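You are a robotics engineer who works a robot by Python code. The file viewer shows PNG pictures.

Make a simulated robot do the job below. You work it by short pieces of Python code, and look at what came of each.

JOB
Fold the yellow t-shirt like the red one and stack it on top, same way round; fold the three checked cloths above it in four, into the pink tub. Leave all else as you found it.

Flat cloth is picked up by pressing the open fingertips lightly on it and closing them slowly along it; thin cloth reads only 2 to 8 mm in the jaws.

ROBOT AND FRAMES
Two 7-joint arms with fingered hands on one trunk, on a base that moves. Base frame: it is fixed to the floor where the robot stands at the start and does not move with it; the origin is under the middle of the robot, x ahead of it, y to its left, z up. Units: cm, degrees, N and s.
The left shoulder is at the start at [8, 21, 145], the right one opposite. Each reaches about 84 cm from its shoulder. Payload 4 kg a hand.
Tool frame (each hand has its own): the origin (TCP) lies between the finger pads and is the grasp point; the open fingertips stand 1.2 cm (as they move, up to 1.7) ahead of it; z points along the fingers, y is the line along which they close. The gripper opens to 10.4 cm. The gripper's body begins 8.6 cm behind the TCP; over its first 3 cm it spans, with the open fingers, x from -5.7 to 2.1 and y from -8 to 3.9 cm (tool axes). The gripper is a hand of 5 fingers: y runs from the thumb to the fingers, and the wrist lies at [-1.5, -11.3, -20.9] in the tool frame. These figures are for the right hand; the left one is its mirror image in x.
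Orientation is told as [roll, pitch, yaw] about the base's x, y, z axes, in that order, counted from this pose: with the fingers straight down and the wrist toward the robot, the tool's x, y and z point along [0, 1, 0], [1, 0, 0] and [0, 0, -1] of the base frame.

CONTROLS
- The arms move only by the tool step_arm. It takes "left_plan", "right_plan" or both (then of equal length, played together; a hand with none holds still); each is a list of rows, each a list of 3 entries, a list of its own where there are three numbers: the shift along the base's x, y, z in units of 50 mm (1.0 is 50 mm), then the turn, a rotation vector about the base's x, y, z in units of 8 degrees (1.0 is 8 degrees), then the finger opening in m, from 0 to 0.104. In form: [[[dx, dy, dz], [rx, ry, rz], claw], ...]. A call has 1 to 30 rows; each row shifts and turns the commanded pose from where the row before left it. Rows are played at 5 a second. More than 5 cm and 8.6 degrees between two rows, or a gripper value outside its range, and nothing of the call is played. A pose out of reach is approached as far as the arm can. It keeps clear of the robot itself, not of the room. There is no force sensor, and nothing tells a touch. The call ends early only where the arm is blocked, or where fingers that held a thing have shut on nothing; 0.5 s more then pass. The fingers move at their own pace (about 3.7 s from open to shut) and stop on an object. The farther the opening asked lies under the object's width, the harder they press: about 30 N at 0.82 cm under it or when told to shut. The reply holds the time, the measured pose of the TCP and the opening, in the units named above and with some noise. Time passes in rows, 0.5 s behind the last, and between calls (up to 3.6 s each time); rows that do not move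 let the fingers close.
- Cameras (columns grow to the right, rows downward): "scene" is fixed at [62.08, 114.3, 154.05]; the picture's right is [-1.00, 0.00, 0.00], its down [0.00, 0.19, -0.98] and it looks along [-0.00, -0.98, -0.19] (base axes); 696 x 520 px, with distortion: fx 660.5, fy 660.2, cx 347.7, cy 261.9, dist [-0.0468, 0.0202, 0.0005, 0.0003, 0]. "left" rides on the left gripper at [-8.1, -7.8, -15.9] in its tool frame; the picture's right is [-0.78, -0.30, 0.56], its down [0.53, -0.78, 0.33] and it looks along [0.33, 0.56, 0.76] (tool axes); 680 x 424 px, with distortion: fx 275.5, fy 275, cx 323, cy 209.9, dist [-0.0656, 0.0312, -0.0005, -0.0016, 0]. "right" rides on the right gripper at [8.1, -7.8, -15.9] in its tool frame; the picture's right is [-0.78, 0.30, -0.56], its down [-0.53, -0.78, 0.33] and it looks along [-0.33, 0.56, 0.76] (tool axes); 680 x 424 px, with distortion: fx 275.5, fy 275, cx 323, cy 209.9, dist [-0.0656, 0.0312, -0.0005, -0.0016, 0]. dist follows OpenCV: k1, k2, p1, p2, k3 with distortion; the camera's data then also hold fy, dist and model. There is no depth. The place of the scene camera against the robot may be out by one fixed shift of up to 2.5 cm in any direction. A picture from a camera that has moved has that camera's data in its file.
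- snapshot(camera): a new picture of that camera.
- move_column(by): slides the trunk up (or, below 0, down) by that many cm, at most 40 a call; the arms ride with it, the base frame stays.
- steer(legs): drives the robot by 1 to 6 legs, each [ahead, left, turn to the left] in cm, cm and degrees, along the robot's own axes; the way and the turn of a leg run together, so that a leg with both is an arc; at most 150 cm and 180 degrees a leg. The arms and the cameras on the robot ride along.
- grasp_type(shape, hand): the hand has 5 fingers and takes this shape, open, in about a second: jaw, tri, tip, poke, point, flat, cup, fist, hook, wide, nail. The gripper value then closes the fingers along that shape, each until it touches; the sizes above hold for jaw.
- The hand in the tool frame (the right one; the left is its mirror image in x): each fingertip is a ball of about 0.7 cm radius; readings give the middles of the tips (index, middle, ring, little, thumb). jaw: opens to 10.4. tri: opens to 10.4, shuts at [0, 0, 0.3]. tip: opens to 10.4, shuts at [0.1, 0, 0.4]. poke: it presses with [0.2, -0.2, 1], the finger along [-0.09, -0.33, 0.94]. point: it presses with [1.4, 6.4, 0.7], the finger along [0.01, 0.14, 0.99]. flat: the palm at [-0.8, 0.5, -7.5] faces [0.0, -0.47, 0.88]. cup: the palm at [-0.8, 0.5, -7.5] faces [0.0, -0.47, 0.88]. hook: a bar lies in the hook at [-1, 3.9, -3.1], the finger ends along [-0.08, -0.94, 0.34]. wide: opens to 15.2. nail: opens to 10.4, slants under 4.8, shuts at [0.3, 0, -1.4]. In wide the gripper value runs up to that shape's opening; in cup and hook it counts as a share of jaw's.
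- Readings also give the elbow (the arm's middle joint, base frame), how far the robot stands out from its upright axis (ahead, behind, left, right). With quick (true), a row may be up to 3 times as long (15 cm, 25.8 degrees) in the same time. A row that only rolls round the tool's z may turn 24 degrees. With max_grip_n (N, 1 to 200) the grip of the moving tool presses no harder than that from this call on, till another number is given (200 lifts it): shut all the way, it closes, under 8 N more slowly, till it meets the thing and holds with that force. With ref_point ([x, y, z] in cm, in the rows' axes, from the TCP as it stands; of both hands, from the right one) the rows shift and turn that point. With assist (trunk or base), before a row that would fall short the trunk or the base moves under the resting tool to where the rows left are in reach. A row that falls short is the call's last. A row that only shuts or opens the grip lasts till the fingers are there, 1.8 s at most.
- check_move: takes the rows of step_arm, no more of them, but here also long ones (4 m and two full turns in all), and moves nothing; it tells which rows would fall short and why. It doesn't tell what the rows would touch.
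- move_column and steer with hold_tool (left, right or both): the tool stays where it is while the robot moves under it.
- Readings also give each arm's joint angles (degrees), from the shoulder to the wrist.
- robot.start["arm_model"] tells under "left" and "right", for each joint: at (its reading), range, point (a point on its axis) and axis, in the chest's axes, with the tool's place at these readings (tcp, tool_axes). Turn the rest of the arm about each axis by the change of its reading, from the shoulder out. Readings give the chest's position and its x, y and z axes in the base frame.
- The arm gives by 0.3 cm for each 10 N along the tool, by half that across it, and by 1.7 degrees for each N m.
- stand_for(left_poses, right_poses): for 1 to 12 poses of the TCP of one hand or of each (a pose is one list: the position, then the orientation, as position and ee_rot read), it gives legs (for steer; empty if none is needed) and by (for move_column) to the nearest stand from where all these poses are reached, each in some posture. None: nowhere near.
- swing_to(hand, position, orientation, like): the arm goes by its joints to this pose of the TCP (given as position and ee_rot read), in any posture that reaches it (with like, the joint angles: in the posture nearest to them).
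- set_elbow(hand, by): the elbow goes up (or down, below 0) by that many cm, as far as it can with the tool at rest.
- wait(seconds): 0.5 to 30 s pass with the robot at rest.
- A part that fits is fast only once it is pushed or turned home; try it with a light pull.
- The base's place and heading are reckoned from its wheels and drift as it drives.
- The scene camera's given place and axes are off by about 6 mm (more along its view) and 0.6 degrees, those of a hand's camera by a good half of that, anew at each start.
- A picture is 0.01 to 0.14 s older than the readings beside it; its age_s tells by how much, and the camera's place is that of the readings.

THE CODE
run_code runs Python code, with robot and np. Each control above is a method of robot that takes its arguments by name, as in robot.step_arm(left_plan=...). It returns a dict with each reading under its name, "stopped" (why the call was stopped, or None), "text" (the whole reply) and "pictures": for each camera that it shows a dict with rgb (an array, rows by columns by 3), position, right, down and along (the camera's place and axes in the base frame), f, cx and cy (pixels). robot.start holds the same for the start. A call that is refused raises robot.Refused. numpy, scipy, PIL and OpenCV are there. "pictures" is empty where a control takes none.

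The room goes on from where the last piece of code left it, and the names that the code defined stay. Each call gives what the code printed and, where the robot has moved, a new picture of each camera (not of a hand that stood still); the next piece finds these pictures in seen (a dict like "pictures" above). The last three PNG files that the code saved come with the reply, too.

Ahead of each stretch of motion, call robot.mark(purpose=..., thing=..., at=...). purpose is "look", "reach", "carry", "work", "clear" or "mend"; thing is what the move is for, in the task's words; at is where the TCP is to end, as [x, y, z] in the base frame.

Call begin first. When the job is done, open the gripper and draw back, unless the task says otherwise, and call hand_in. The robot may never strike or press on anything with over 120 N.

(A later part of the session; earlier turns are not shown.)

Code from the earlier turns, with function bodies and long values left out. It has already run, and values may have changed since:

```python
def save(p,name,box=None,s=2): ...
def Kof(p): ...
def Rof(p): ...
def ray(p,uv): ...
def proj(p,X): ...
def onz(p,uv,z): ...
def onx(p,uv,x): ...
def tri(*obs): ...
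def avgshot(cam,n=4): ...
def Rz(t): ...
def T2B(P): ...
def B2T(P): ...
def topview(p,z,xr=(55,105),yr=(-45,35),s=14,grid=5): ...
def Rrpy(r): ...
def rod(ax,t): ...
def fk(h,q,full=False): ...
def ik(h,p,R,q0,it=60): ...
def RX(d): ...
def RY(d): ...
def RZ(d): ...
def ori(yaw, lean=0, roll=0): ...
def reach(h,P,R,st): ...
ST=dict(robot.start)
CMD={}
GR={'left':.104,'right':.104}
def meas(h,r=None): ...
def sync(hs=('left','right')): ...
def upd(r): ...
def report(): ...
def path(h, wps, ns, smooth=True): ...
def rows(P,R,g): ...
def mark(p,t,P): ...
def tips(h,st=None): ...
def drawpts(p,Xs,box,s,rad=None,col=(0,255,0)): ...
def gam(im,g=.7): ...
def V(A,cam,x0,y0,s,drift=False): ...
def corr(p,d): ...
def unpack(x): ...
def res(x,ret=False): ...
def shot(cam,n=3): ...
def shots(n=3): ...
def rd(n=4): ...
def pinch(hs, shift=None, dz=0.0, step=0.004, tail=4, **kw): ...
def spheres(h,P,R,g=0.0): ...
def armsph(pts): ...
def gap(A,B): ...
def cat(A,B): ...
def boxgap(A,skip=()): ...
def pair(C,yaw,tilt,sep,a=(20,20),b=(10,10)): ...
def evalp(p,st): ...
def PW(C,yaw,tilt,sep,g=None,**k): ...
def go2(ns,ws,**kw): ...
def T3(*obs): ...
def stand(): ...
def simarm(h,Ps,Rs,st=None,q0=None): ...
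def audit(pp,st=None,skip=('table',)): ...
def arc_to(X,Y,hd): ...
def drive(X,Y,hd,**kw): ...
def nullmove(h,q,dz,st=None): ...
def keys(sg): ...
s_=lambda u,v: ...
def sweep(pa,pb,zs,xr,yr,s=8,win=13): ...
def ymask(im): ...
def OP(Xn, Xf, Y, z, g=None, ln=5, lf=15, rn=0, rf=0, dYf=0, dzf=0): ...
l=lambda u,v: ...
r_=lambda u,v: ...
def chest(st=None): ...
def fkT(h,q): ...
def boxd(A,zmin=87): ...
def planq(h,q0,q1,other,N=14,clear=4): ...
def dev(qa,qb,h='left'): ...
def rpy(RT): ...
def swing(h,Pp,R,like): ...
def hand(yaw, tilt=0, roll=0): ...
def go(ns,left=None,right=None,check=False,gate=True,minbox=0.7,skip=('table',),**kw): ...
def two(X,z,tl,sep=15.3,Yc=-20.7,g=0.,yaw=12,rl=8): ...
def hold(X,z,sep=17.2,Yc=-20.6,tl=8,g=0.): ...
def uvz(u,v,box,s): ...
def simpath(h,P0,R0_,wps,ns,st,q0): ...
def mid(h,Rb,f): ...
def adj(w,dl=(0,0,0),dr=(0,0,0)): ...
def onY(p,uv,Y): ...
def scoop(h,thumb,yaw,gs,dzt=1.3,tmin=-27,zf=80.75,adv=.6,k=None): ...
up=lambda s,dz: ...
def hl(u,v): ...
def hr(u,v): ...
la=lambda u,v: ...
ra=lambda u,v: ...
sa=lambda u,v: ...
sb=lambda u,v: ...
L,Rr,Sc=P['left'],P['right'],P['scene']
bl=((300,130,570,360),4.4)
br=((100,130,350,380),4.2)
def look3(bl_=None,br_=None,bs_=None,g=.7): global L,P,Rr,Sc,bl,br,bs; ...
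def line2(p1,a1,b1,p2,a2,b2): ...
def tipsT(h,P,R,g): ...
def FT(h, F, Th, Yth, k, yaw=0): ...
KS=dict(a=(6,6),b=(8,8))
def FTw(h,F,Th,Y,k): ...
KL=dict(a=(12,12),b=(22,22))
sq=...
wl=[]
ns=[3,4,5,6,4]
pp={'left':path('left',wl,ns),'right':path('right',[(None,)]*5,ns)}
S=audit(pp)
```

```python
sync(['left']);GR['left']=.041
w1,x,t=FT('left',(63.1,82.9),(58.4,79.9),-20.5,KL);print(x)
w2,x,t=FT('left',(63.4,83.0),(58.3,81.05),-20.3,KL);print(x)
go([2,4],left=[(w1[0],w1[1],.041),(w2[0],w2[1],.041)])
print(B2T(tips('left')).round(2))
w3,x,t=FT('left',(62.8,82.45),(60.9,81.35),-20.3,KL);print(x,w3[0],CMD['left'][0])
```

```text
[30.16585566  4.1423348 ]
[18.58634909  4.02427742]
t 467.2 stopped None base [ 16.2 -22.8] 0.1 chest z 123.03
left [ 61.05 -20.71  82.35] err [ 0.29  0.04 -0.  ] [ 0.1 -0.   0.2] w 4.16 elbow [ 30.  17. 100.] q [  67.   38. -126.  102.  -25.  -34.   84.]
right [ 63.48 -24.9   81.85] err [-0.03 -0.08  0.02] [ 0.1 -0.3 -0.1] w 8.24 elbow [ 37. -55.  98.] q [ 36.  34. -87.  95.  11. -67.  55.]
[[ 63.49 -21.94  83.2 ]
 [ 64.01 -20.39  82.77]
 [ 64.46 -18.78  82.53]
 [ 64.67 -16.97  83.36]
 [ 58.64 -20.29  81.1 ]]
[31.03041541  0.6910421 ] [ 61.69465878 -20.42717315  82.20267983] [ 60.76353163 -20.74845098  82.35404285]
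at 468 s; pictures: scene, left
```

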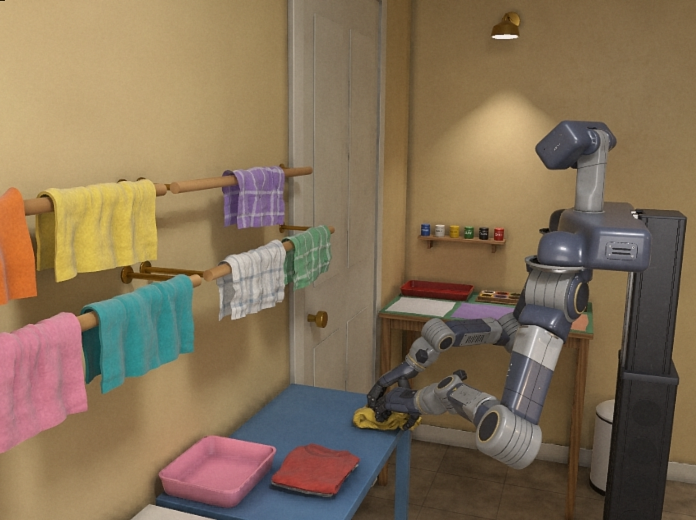

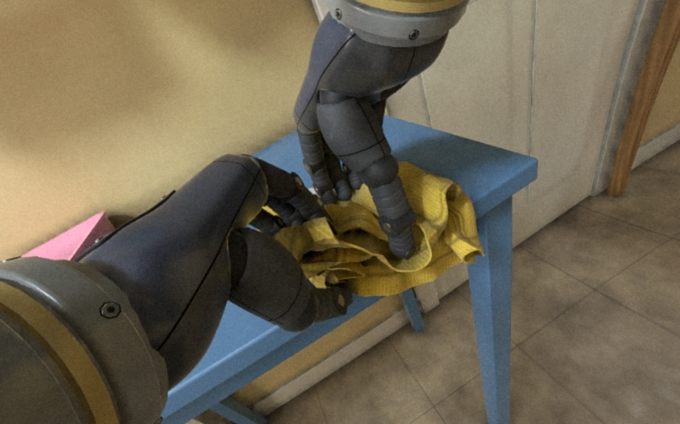

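```python
sync(['left']);GR['left']=.0416
Pm=(CMD['left'][0]+w3[0])/2
go([4,4,3],left=[(Pm+[0,0,-.05],mid('left',w3[1],.3),.022),(w3[0],w3[1],.002),(None,None,0.)],max_grip_n=18)
print(B2T(tips('left')).round(2))
look3()
```

```text
t 475.1 stopped None base [ 16.2 -22.8] 0.1 chest z 123.03
left [ 61.59 -20.36  82.22] err [-0.11  0.06  0.02] [-0.2 -0.   0.1] w 1.64 elbow [24. 13. 97.] q [  87.   28. -136.   97.  -59.  -22.   97.]
right [ 63.44 -24.9   81.88] err [-0.06 -0.08  0.05] [ 0.1 -0.3 -0.1] w 8.27 elbow [ 37. -55.  98.] q [ 36.  34. -87.  95.  11. -67.  55.]
[[ 62.89 -21.33  83.05]
 [ 63.47 -19.85  82.57]
 [ 63.54 -18.02  82.34]
 [ 63.59 -16.33  82.95]
 [ 61.   -20.43  81.86]]
at 478 s; pictures: scene, left, l.png, r.png, s.png
```

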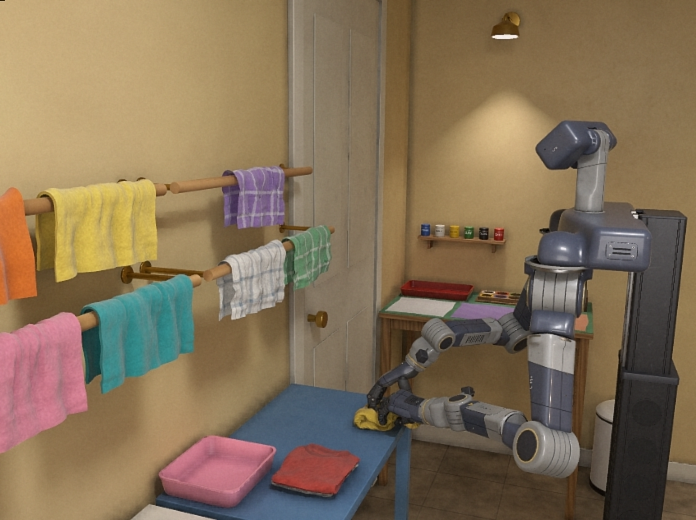

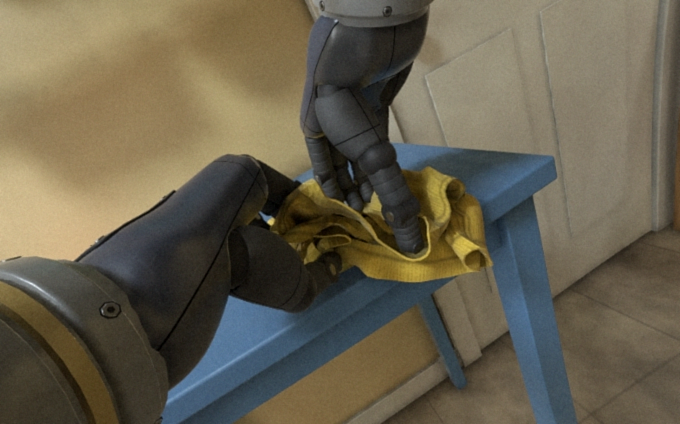

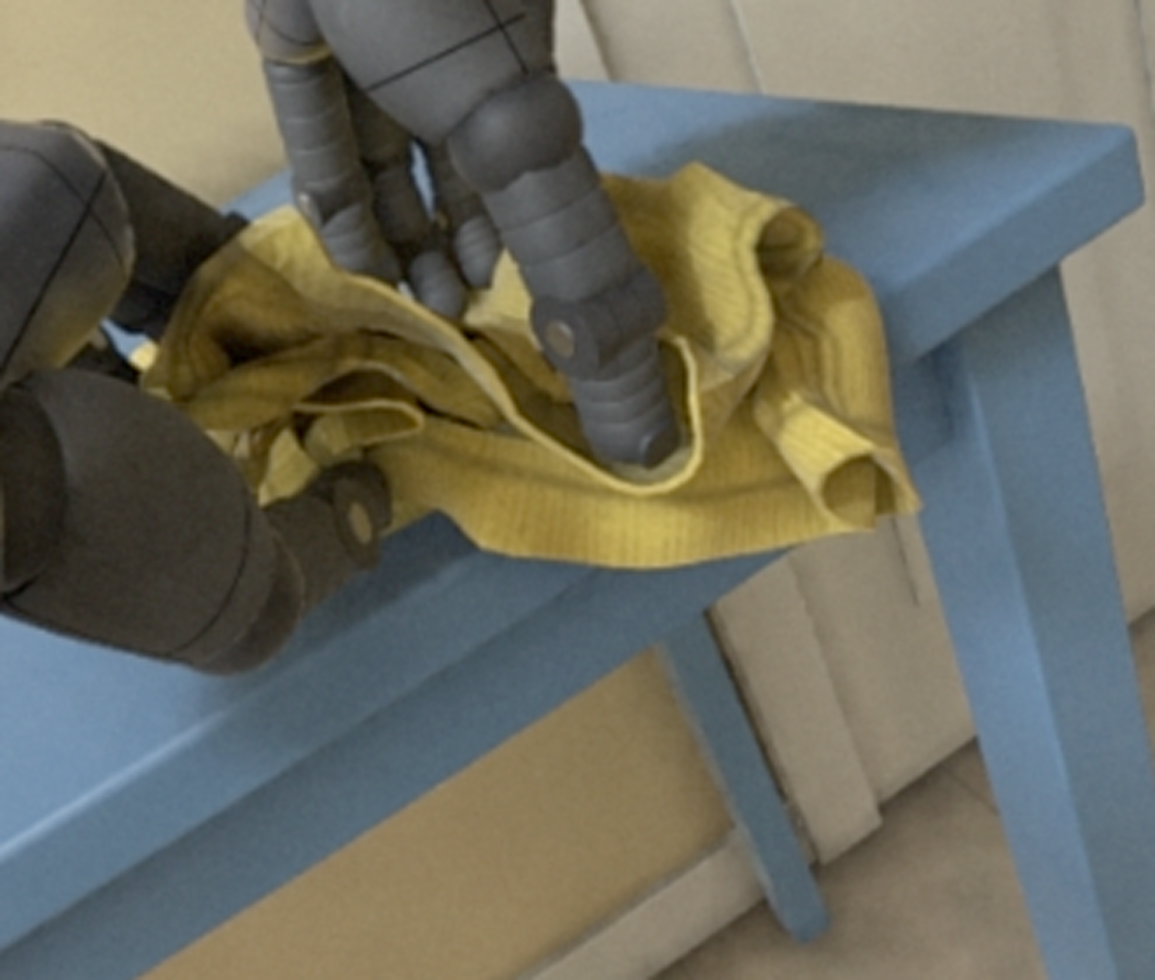

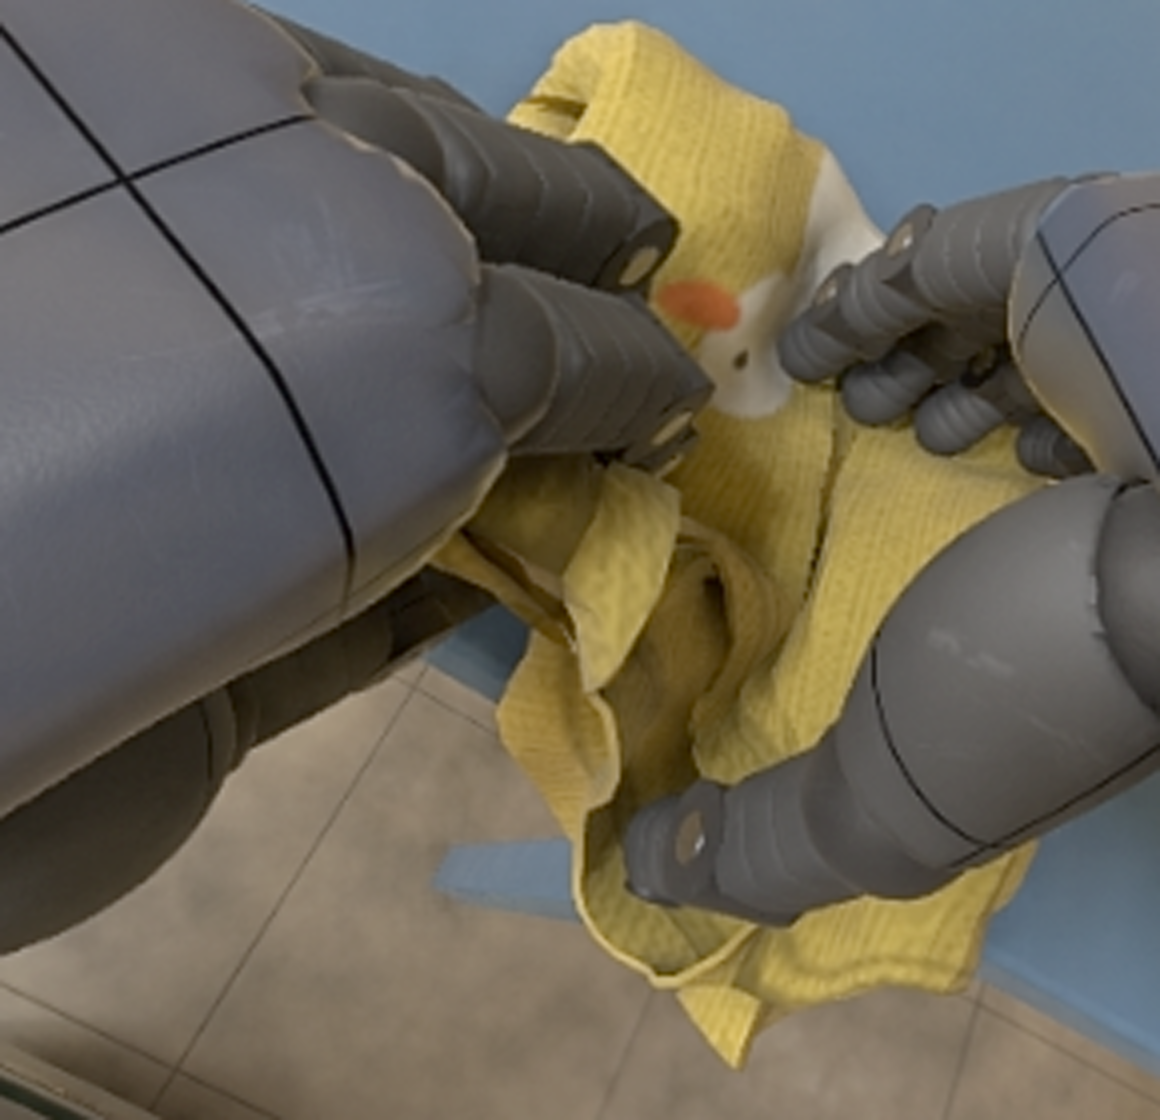

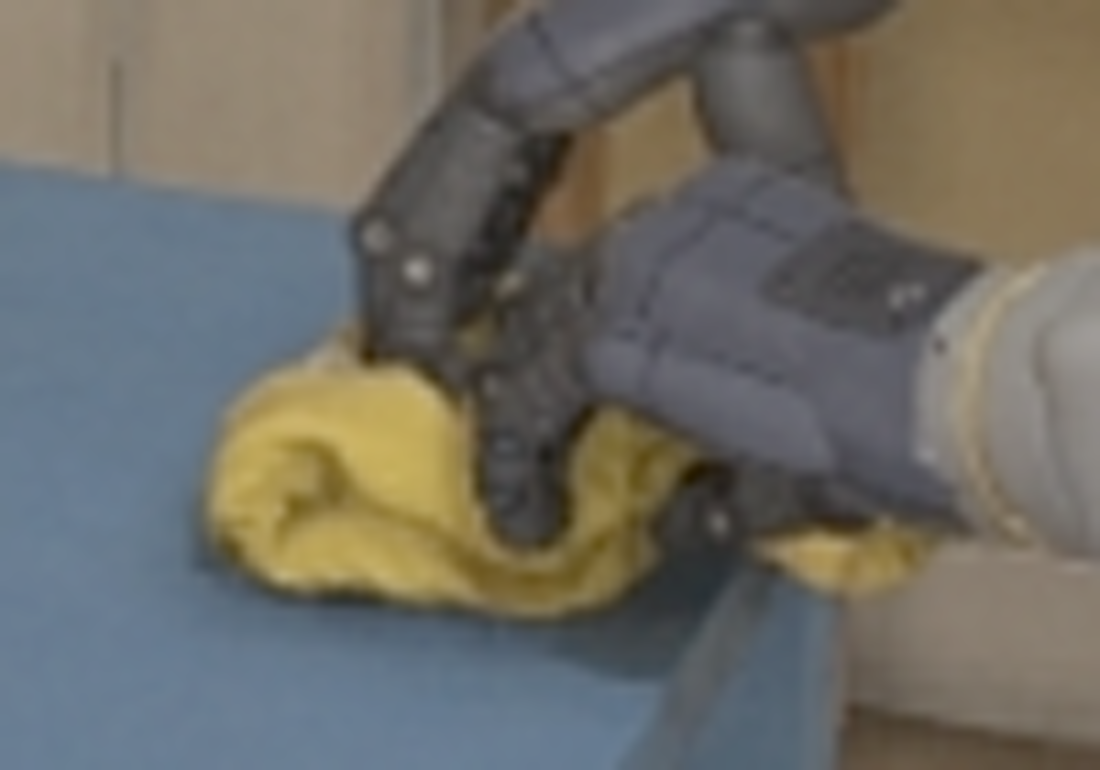

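```python
for n,a,b in [('hem -Y',(918,512),(738,1065)),('R shoulder',(790,205),(975,990)),('collar',(655,490),(665,985)),('hem mid',(480,548),(500,720))]:
    print(n,T3((L,uvz(*a,*bl)),(Rr,uvz(*b,*br))))
for uv in [(885,330),(870,290),(890,420),(870,530),(640,568)]:
    print([B2T(onz(L,uvz(*uv,*bl),z)).round(1).tolist() for z in (79,80,81)])
```

```text
hem -Y (array([ 56.4, -29.3,  78.2]), [0.19, 0.19])
R shoulder (array([ 58.5, -29.9,  83.8]), [0.12, 0.12])
collar (array([ 56.7, -25.4,  81.7]), [0.71, 0.71])
hem mid (array([ 59. , -22.1,  80.6]), [0.06, 0.06])
[[60.0, -32.1, 79.0], [58.8, -31.1, 80.0], [57.6, -30.2, 81.0]]
[[61.5, -33.0, 79.0], [60.1, -32.1, 80.0], [58.8, -31.1, 81.0]]
[[57.8, -30.0, 79.0], [56.7, -29.2, 80.0], [55.7, -28.4, 81.0]]
[[55.9, -27.7, 79.0], [55.0, -27.1, 80.0], [54.1, -26.5, 81.0]]
[[58.1, -24.4, 79.0], [57.1, -24.1, 80.0], [56.0, -23.7, 81.0]]
at 478 s; pictures: none, as the robot has not moved
```

```python
def TH_(h,Th,Y,tilt,g,k,yaw=0):
    R=pair((0,0,0),yaw,tilt,10,**k)[h][1];t=tipsT(h,(0,0,0),R,g);Pq=np.array([Th[0],Y,Th[1]])-t[4]
    return (Pq,R,g/100),t+Pq
g0=GR['right']*100
sq=[((58.4,85.8),-25.6,0,KS),((54.8,84.0),-28.2,18,dict(a=(9,9),b=(16,16))),((54.6,76.9),-29.0,43,KL),((58.2,77.0),-29.2,42,KL),((58.3,81.1),-29.3,25,KL)]
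wr=[]
for Th,Y,tl,k in sq:
    w,t=TH_('right',Th,Y,tl,g0,k);wr.append(w);print(w[0].round(1),t.round(1).tolist())
ns=[3,5,6,4,5]
pp={'right':path('right',wr,ns),'left':path('left',[(None,)]*5,ns)}
S=audit(pp)
print([round(float(gap(a[3],b[3])),1) for a,b in zip(S['left'],S['right'])],[round(s[2]) for s in S['right']])
print(robot.check_move(right_plan=rows(*pp['right']))['text'][:600])
```

```text
[ 63.3 -25.1  86.1] [[68.0, -24.0, 85.9], [68.2, -25.7, 85.6], [68.5, -27.3, 85.8], [68.6, -29.0, 87.1], [58.4, -25.6, 85.8]]
[ 59.3 -27.5  85.9] [[63.7, -26.1, 87.4], [64.1, -27.7, 87.0], [64.5, -29.4, 87.1], [64.4, -31.2, 88.1], [54.8, -28.2, 84.0]]
[ 57.7 -28.1  80.6] [[60.9, -26.5, 84.0], [61.6, -28.1, 83.7], [62.1, -29.7, 83.8], [61.7, -31.6, 84.7], [54.6, -29.0, 76.9]]
[ 61.4 -28.3  80.7] [[64.6, -26.7, 83.9], [65.3, -28.3, 83.7], [65.8, -29.9, 83.8], [65.5, -31.8, 84.6], [58.2, -29.2, 77.0]]
[ 62.4 -28.4  83.7] [[66.4, -26.8, 85.9], [67.1, -28.4, 85.4], [67.5, -30.0, 85.4], [67.5, -31.9, 86.3], [58.3, -29.3, 81.1]]
right ik err 3.00 margin 0 box (np.float64(26.5), 'green') arm-table (np.float64(17.9), 'table') q [  67.   47. -130.  102.  -41.  -31.  105.]
left ik err 0.00 margin 13 box (np.float64(27.5), 'tub') arm-table (np.float64(18.6), 'table') q [  69.   37. -133.   96.  -59.  -33.  111.]
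arms gap 2.4
[2.8, 3.2, 3.7, 4.0, 4.1, 4.2, 4.6, 4.6, 4.0, 3.2, 2.4, 2.4, 3.3, 4.7, 6.1, 5.9, 5.4, 4.9, 4.7, 4.0, 3.5, 3.2, 3.4, 4.0] [48, 45, 43, 42, 43, 40, 37, 27, 19, 13, 7, 3, 0, 0, 0, 0, 1, 4, 5, 7, 10, 12, 15, 17]
every row is in reach
right fingertips at the last pose, as now bent (base frame): [[53.2, -48.0, 85.9], [53.2, -49.6, 85.5], [53.2, -51.4, 85.4], [52.4, -53.1, 86.2], [44.8, -47.5, 81.1]]
at 478 s; pictures: scene
```

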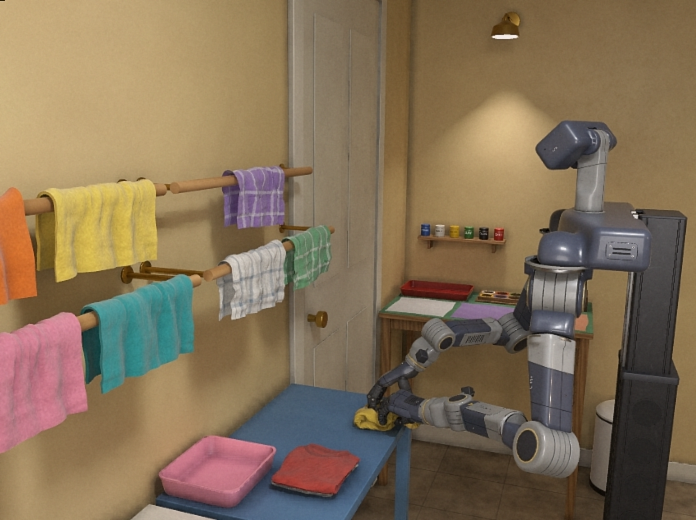

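```python
sq=[((58.4,85.8),-25.6,0,KS),((55.0,84.0),-28.2,16,dict(a=(9,9),b=(16,16))),((55.0,76.9),-29.0,38,KL),((58.1,77.0),-29.2,40,KL),((58.3,81.1),-29.3,25,KL)]
wr=[TH_('right',Th,Y,tl,g0,k)[0] for Th,Y,tl,k in sq]
mark('reach','yellow t-shirt',(61.7,-29.3,82.2))
go(ns[:4],right=wr[:4])
print(B2T(tips('right')).round(2))
look3(((230,120,560,400),3.5),((130,120,420,400),4),((335,375,435,445),11))
```

```text
t 483.8 stopped None base [ 16.2 -22.8] 0.1 chest z 123.07
left [ 61.61 -20.39  82.21] err [-0.09  0.04  0.01] [-0.2 -0.   0.1] w 1.64 elbow [24. 13. 97.] q [  87.   28. -136.   96.  -59.  -22.   97.]
right [ 61.35 -28.38  80.47] err [-0.05 -0.03 -0.09] [0.1 0.1 0.1] w 8.24 elbow [ 17. -55.  96.] q [-60. -22.  27.  89.  36.  13. -15.]
[[ 64.67 -26.7   83.56]
 [ 65.44 -28.26  83.35]
 [ 65.81 -30.    83.46]
 [ 65.62 -31.88  84.15]
 [ 58.12 -29.2   76.86]]
at 484 s; pictures: scene, right, l.png, r.png, s.png
```

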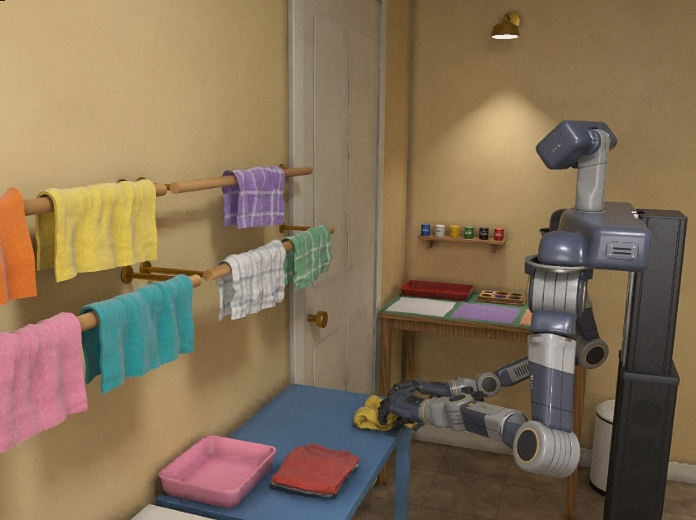

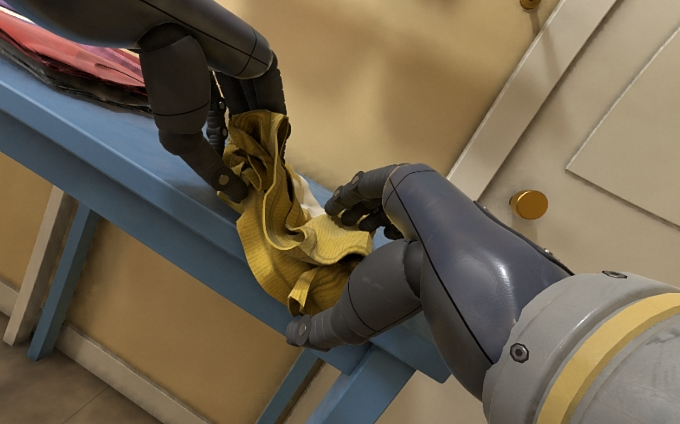

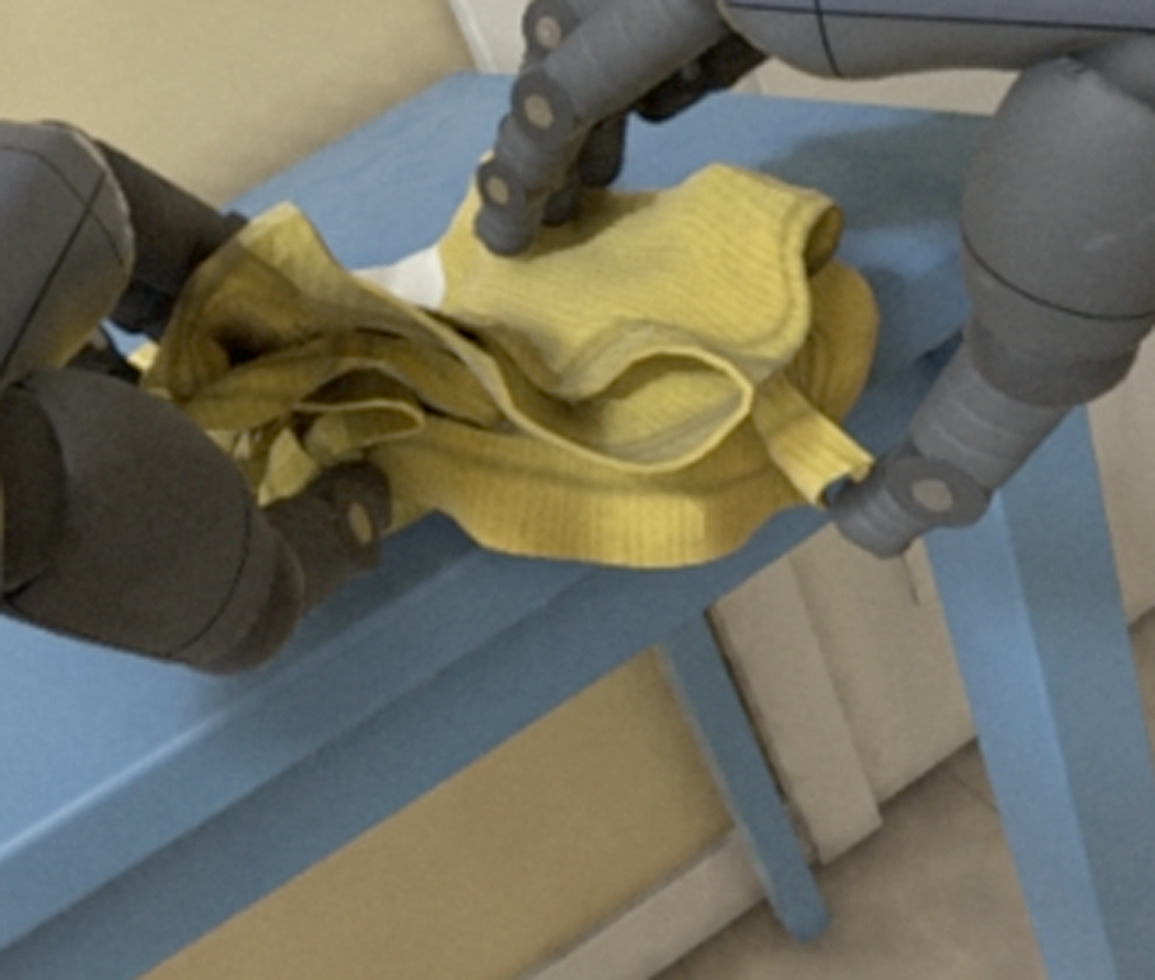

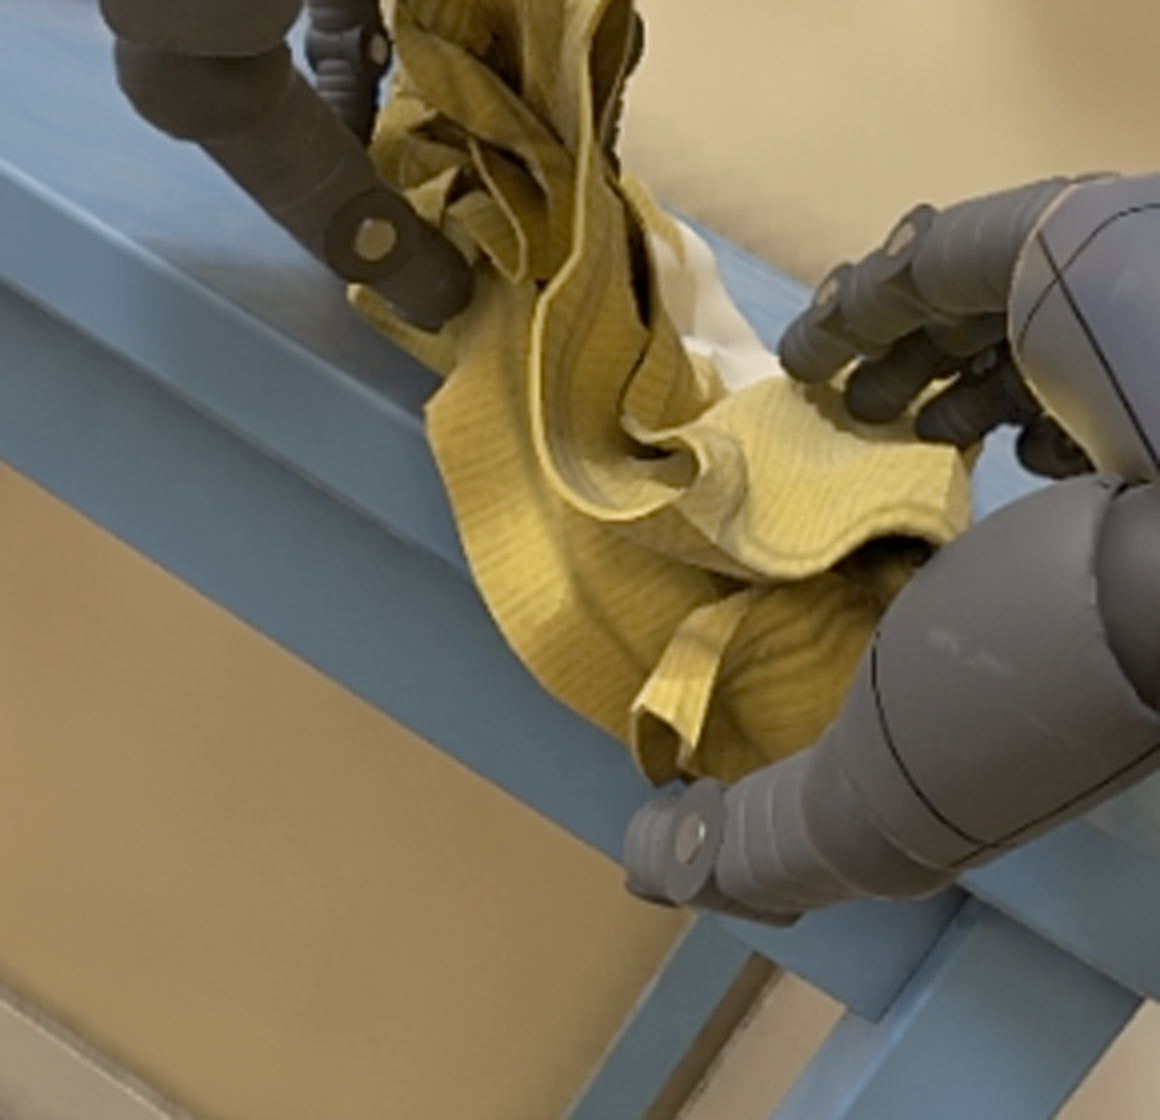

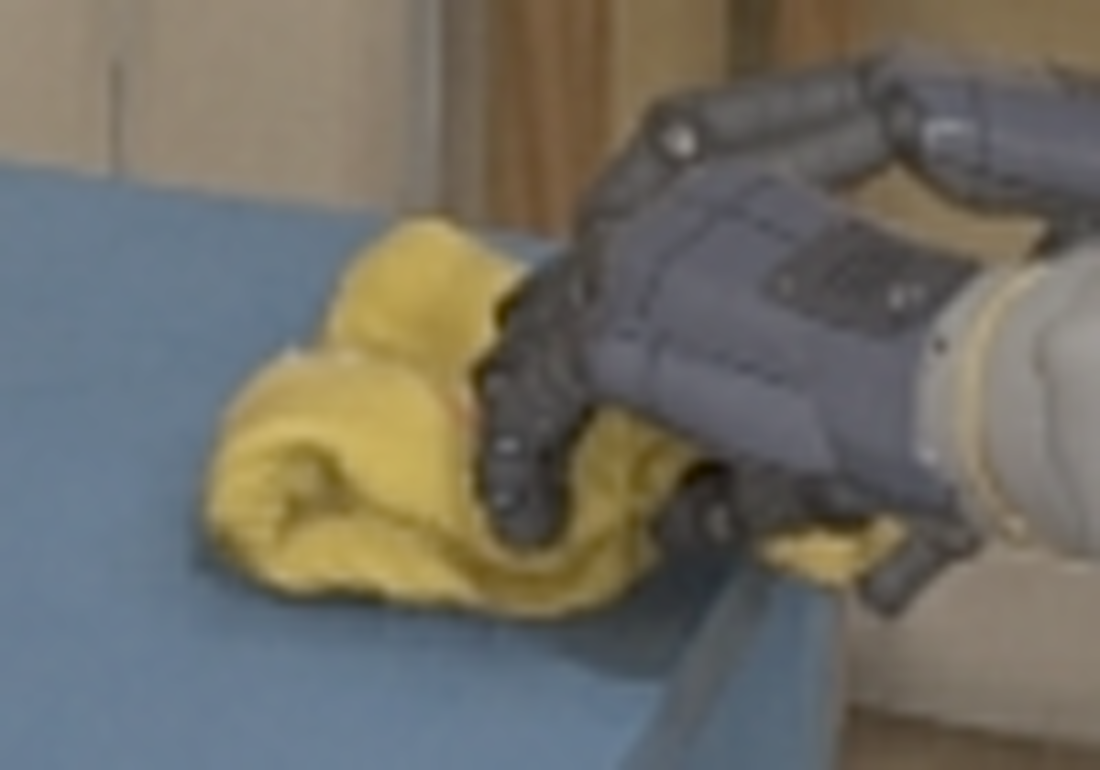

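```python
for n,a,b in [('loop low',(825,503),(655,782)),('loop out',(872,465),(690,755)),('hem',(720,555),(545,685)),('hem2',(785,508),(630,745)),('hem3',(480,548),(428,405)),('shoulder',(828,205),(945,535))]:
    print(n,T3((L,uvz(*a,*bl)),(Rr,uvz(*b,*br))))
save(gam(L['rgb'],.55),'l.png',(420,180,530,300),9)
save(gam(Rr['rgb'],.55),'r.png',(250,230,380,360),8)
```

```text
loop low (array([ 58.4, -28.6,  77.5]), [0.01, 0.01])
loop out (array([ 56.8, -28.7,  79.2]), [0.02, 0.02])
hem (array([ 58.6, -26.1,  77.8]), [0.03, 0.03])
hem2 (array([ 58.8, -27.9,  77.6]), [0.02, 0.02])
hem3 (array([ 59.2, -22.1,  80.6]), [0.05, 0.05])
shoulder (array([ 58.1, -30.2,  83.6]), [0.02, 0.02])
at 484 s; pictures: l.png, r.png
```

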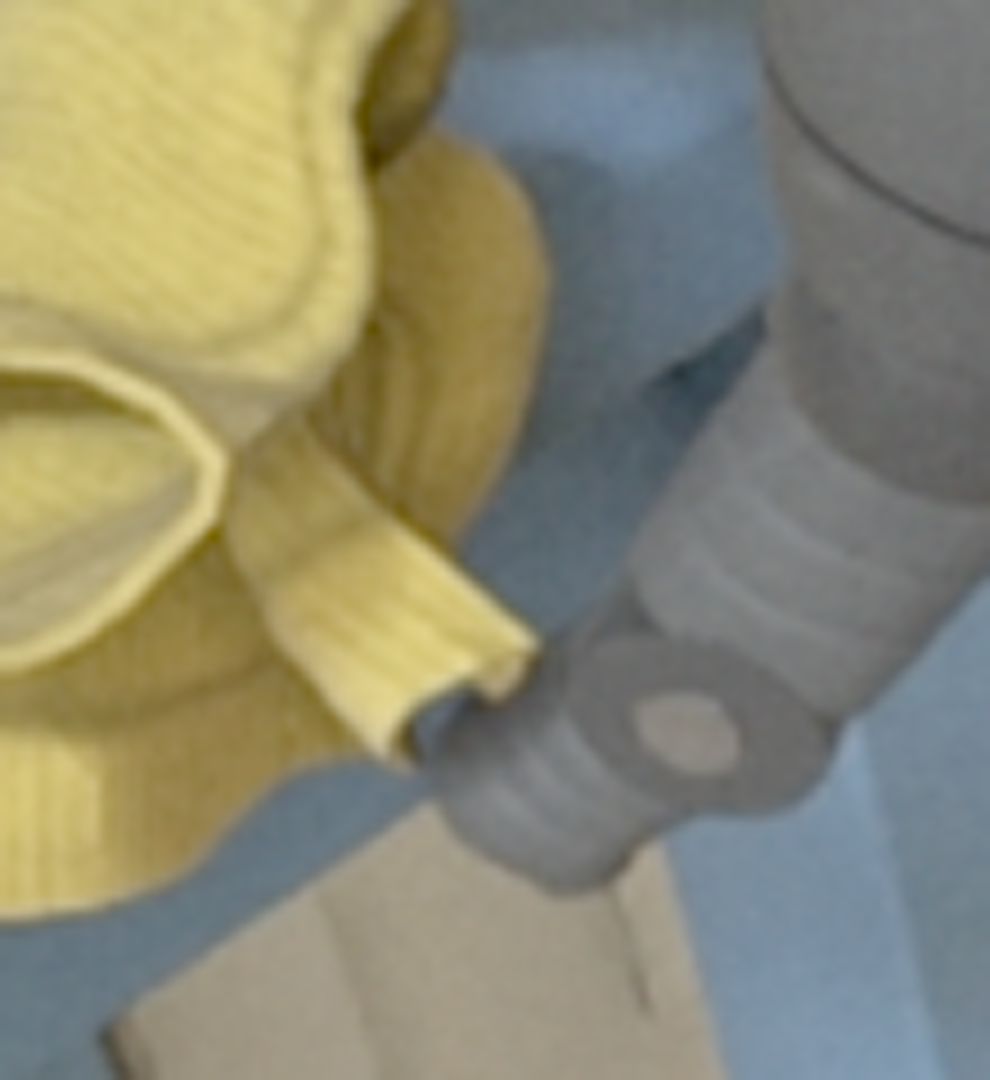

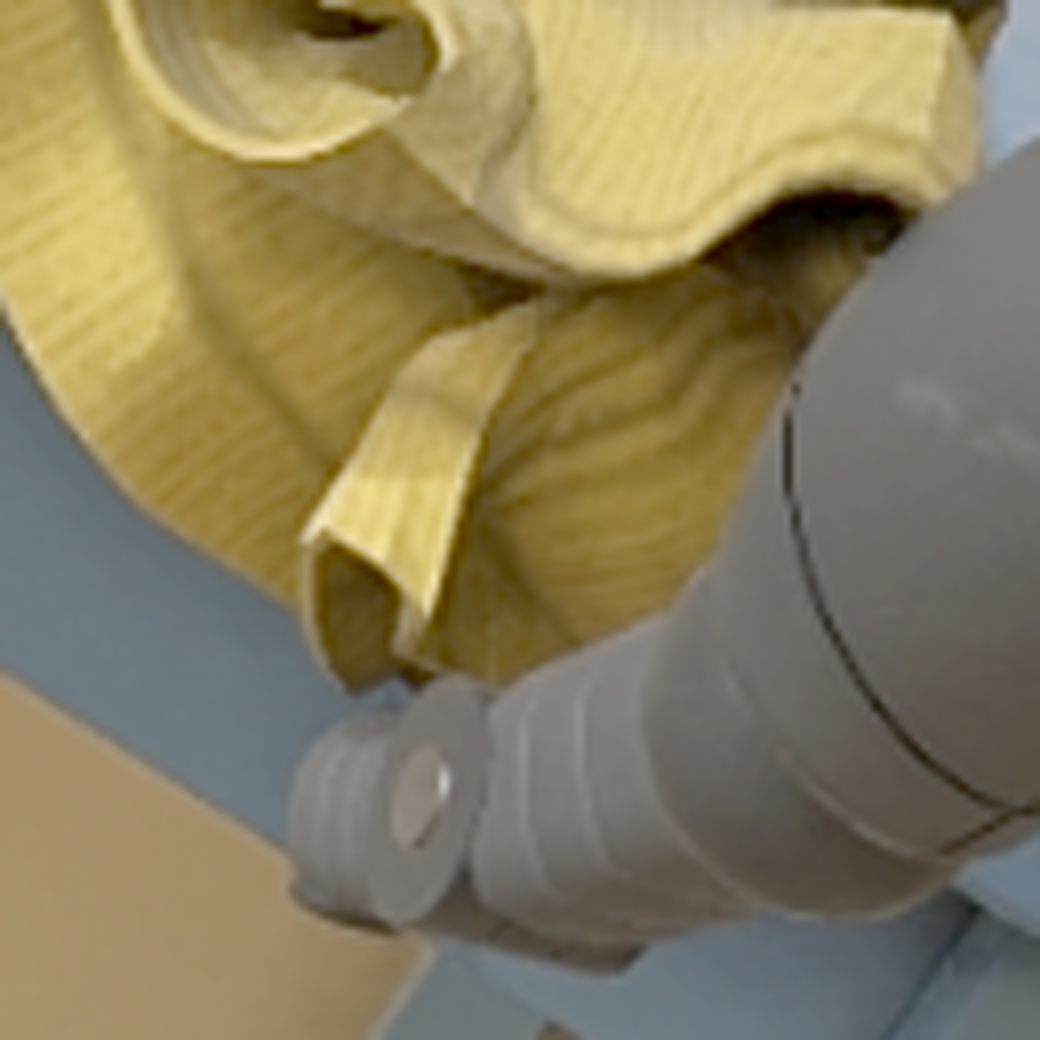

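```python
go([5],left=[((60.4,-19.9,85.8),None,None)])
look3(((230,120,600,420),3.2),((130,60,420,400),3.4),((335,375,435,445),11))
```

```text
t 485.5 stopped None base [ 16.2 -22.8] 0.1 chest z 123.07
left [ 60.28 -19.86  85.81] err [-0.12  0.04  0.01] [-0.2  0.1  0.1] w 1.61 elbow [24. 16. 99.] q [  85.   34. -137.  106.  -50.  -28.   91.]
right [ 61.34 -28.41  80.52] err [-0.05 -0.07 -0.04] [0.1 0.1 0. ] w 8.24 elbow [ 17. -55.  96.] q [-59. -22.  27.  90.  36.  13. -15.]
at 486 s; pictures: scene, left, l.png, r.png, s.png
```

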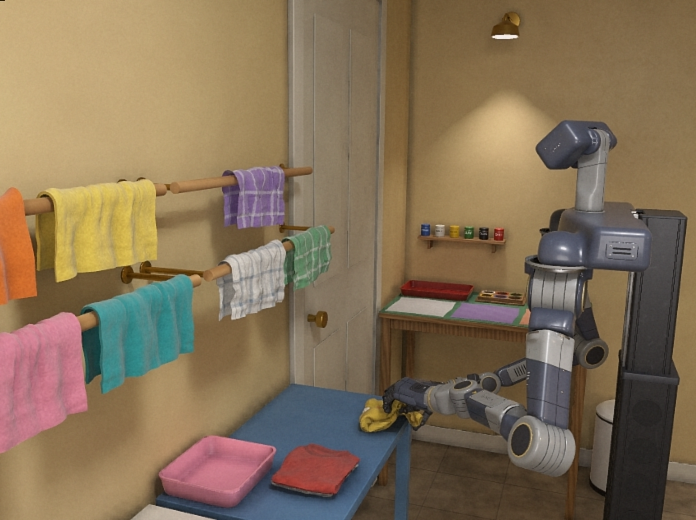

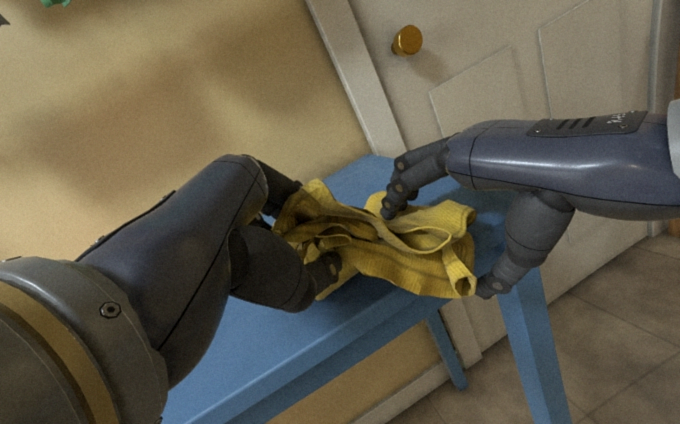

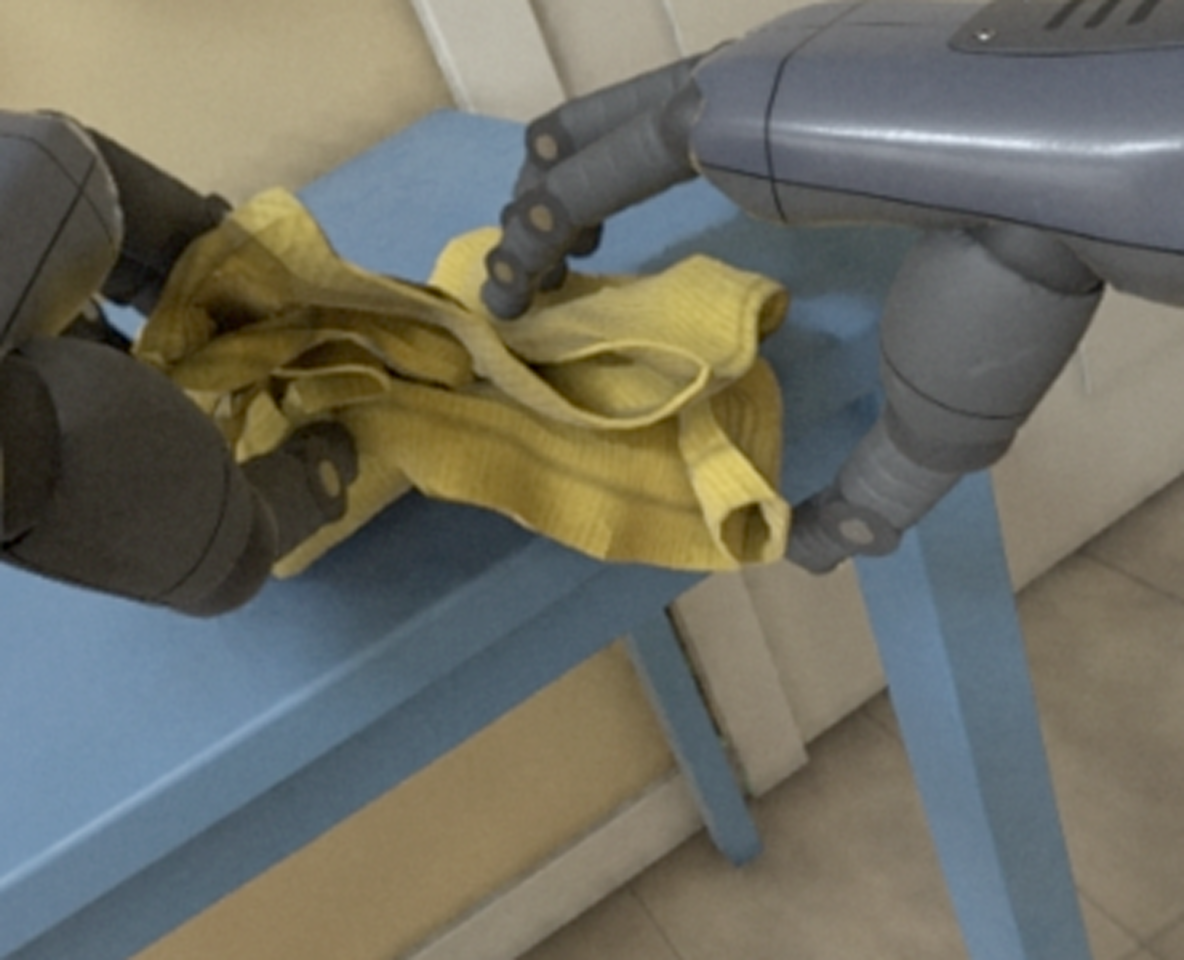

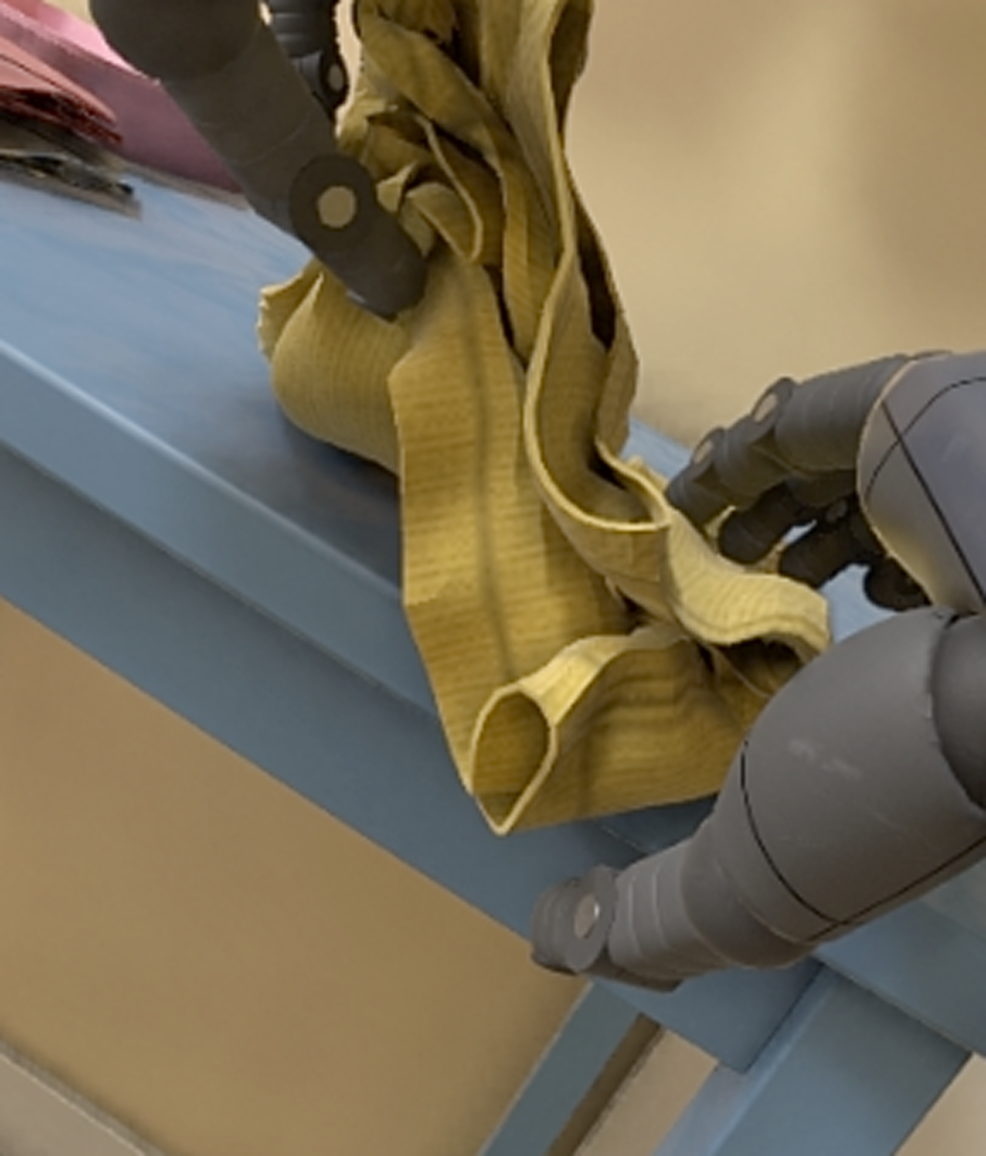

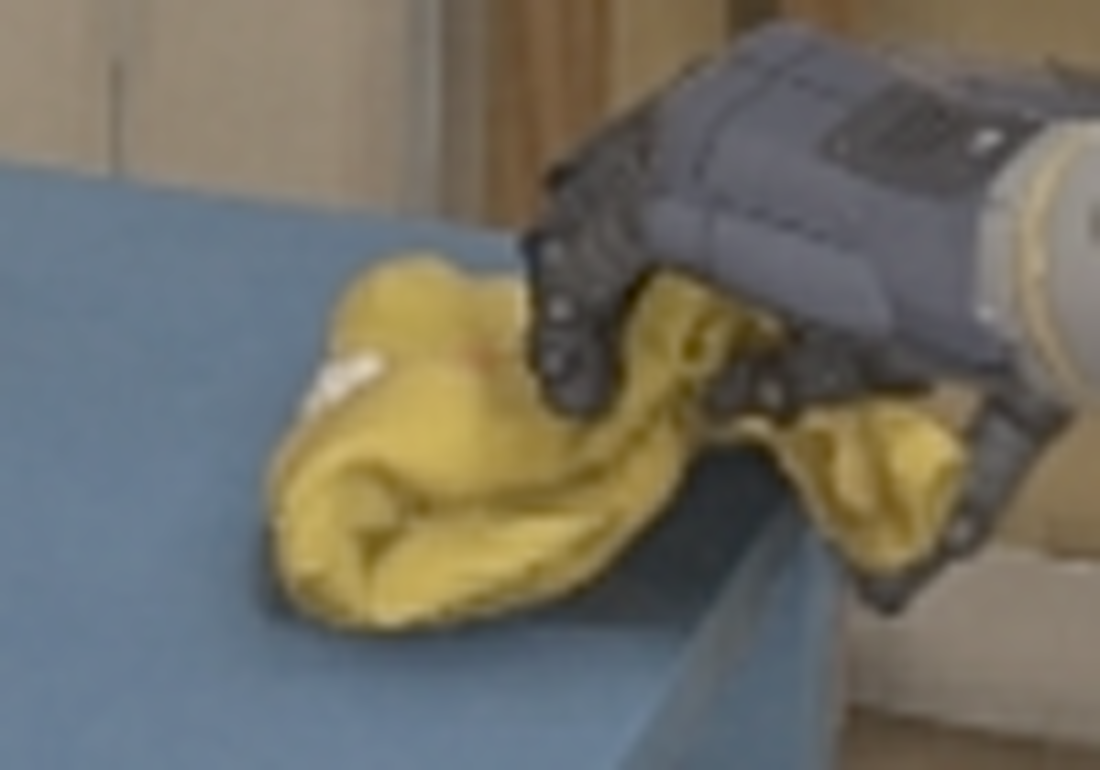

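```python
for n,a,b in [('corner',(783,553),(503,832)),('loop top',(760,497),(515,683)),('hem',(605,558),(405,605)),('shoulder',(783,293),(828,635)),('collar',(712,375),(665,520))]:
    print(n,T3((L,uvz(*a,*bl)),(Rr,uvz(*b,*br))))
for uv in [(600,817),(715,795)]:
    print([B2T(onz(Rr,uvz(*uv,*br),z)).round(1).tolist() for z in (79,79.5,80,80.5)])
```

```text
corner (array([ 56.4, -27.5,  79. ]), [0.11, 0.11])
loop top (array([ 55.1, -26.6,  82. ]), [0.18, 0.18])
hem (array([ 57.2, -24. ,  81.1]), [0.03, 0.03])
shoulder (array([ 57.6, -30.2,  84.2]), [0.12, 0.12])
collar (array([ 55.9, -27.1,  84.8]), [0.14, 0.14])
[[58.2, -28.7, 79.0], [57.3, -28.7, 79.5], [56.4, -28.6, 80.0], [55.6, -28.6, 80.5]]
[[61.5, -30.6, 79.0], [60.4, -30.5, 79.5], [59.4, -30.4, 80.0], [58.3, -30.2, 80.5]]
at 486 s; pictures: none, as the robot has not moved
```

```python
sq=[((58.65,77.6),-28.2,40,KL),((58.65,81.15),-28.2,29,KL)]
wr=[TH_('right',Th,Y,tl,g0,k)[0] for Th,Y,tl,k in sq]
pp={'right':path('right',wr,[2,5]),'left':path('left',[(None,)]*2,[2,5])}
S=audit(pp)
if min(gap(a[3],b[3]) for a,b in zip(S['left'],S['right']))>1.2:
    go([2,5],right=wr)
    print(B2T(tips('right')).round(2))
    look3()
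```

```text
right ik err 0.00 margin 44 box (np.float64(32.2), 'green') arm-table (np.float64(18.6), 'table') q [-30. -15.  12. 100.  30. -17. -15.]
left ik err 0.00 margin 11 box (np.float64(28.5), 'tub') arm-table (np.float64(21.6), 'table') q [  71.   41. -134.  105.  -52.  -36.  104.]
arms gap 3.1
t 487.9 stopped None base [ 16.2 -22.8] 0.1 chest z 123.07
left [ 60.29 -19.83  85.8 ] err [-0.11  0.07  0.  ] [-0.2  0.1  0.2] w 1.61 elbow [24. 16. 99.] q [  85.   34. -137.  105.  -50.  -28.   91.]
right [ 62.49 -27.42  84.01] err [-0.07 -0.08 -0.01] [-0.  -0.1 -0.1] w 8.24 elbow [ 16. -48.  95.] q [-30. -15.  12. 101.  29. -16. -14.]
[[ 66.33 -25.75  86.42]
 [ 67.05 -27.31  86.07]
 [ 67.43 -29.05  86.12]
 [ 67.36 -30.93  86.84]
 [ 58.64 -28.23  81.07]]
at 488 s; pictures: scene, right, l.png, r.png, s.png
```

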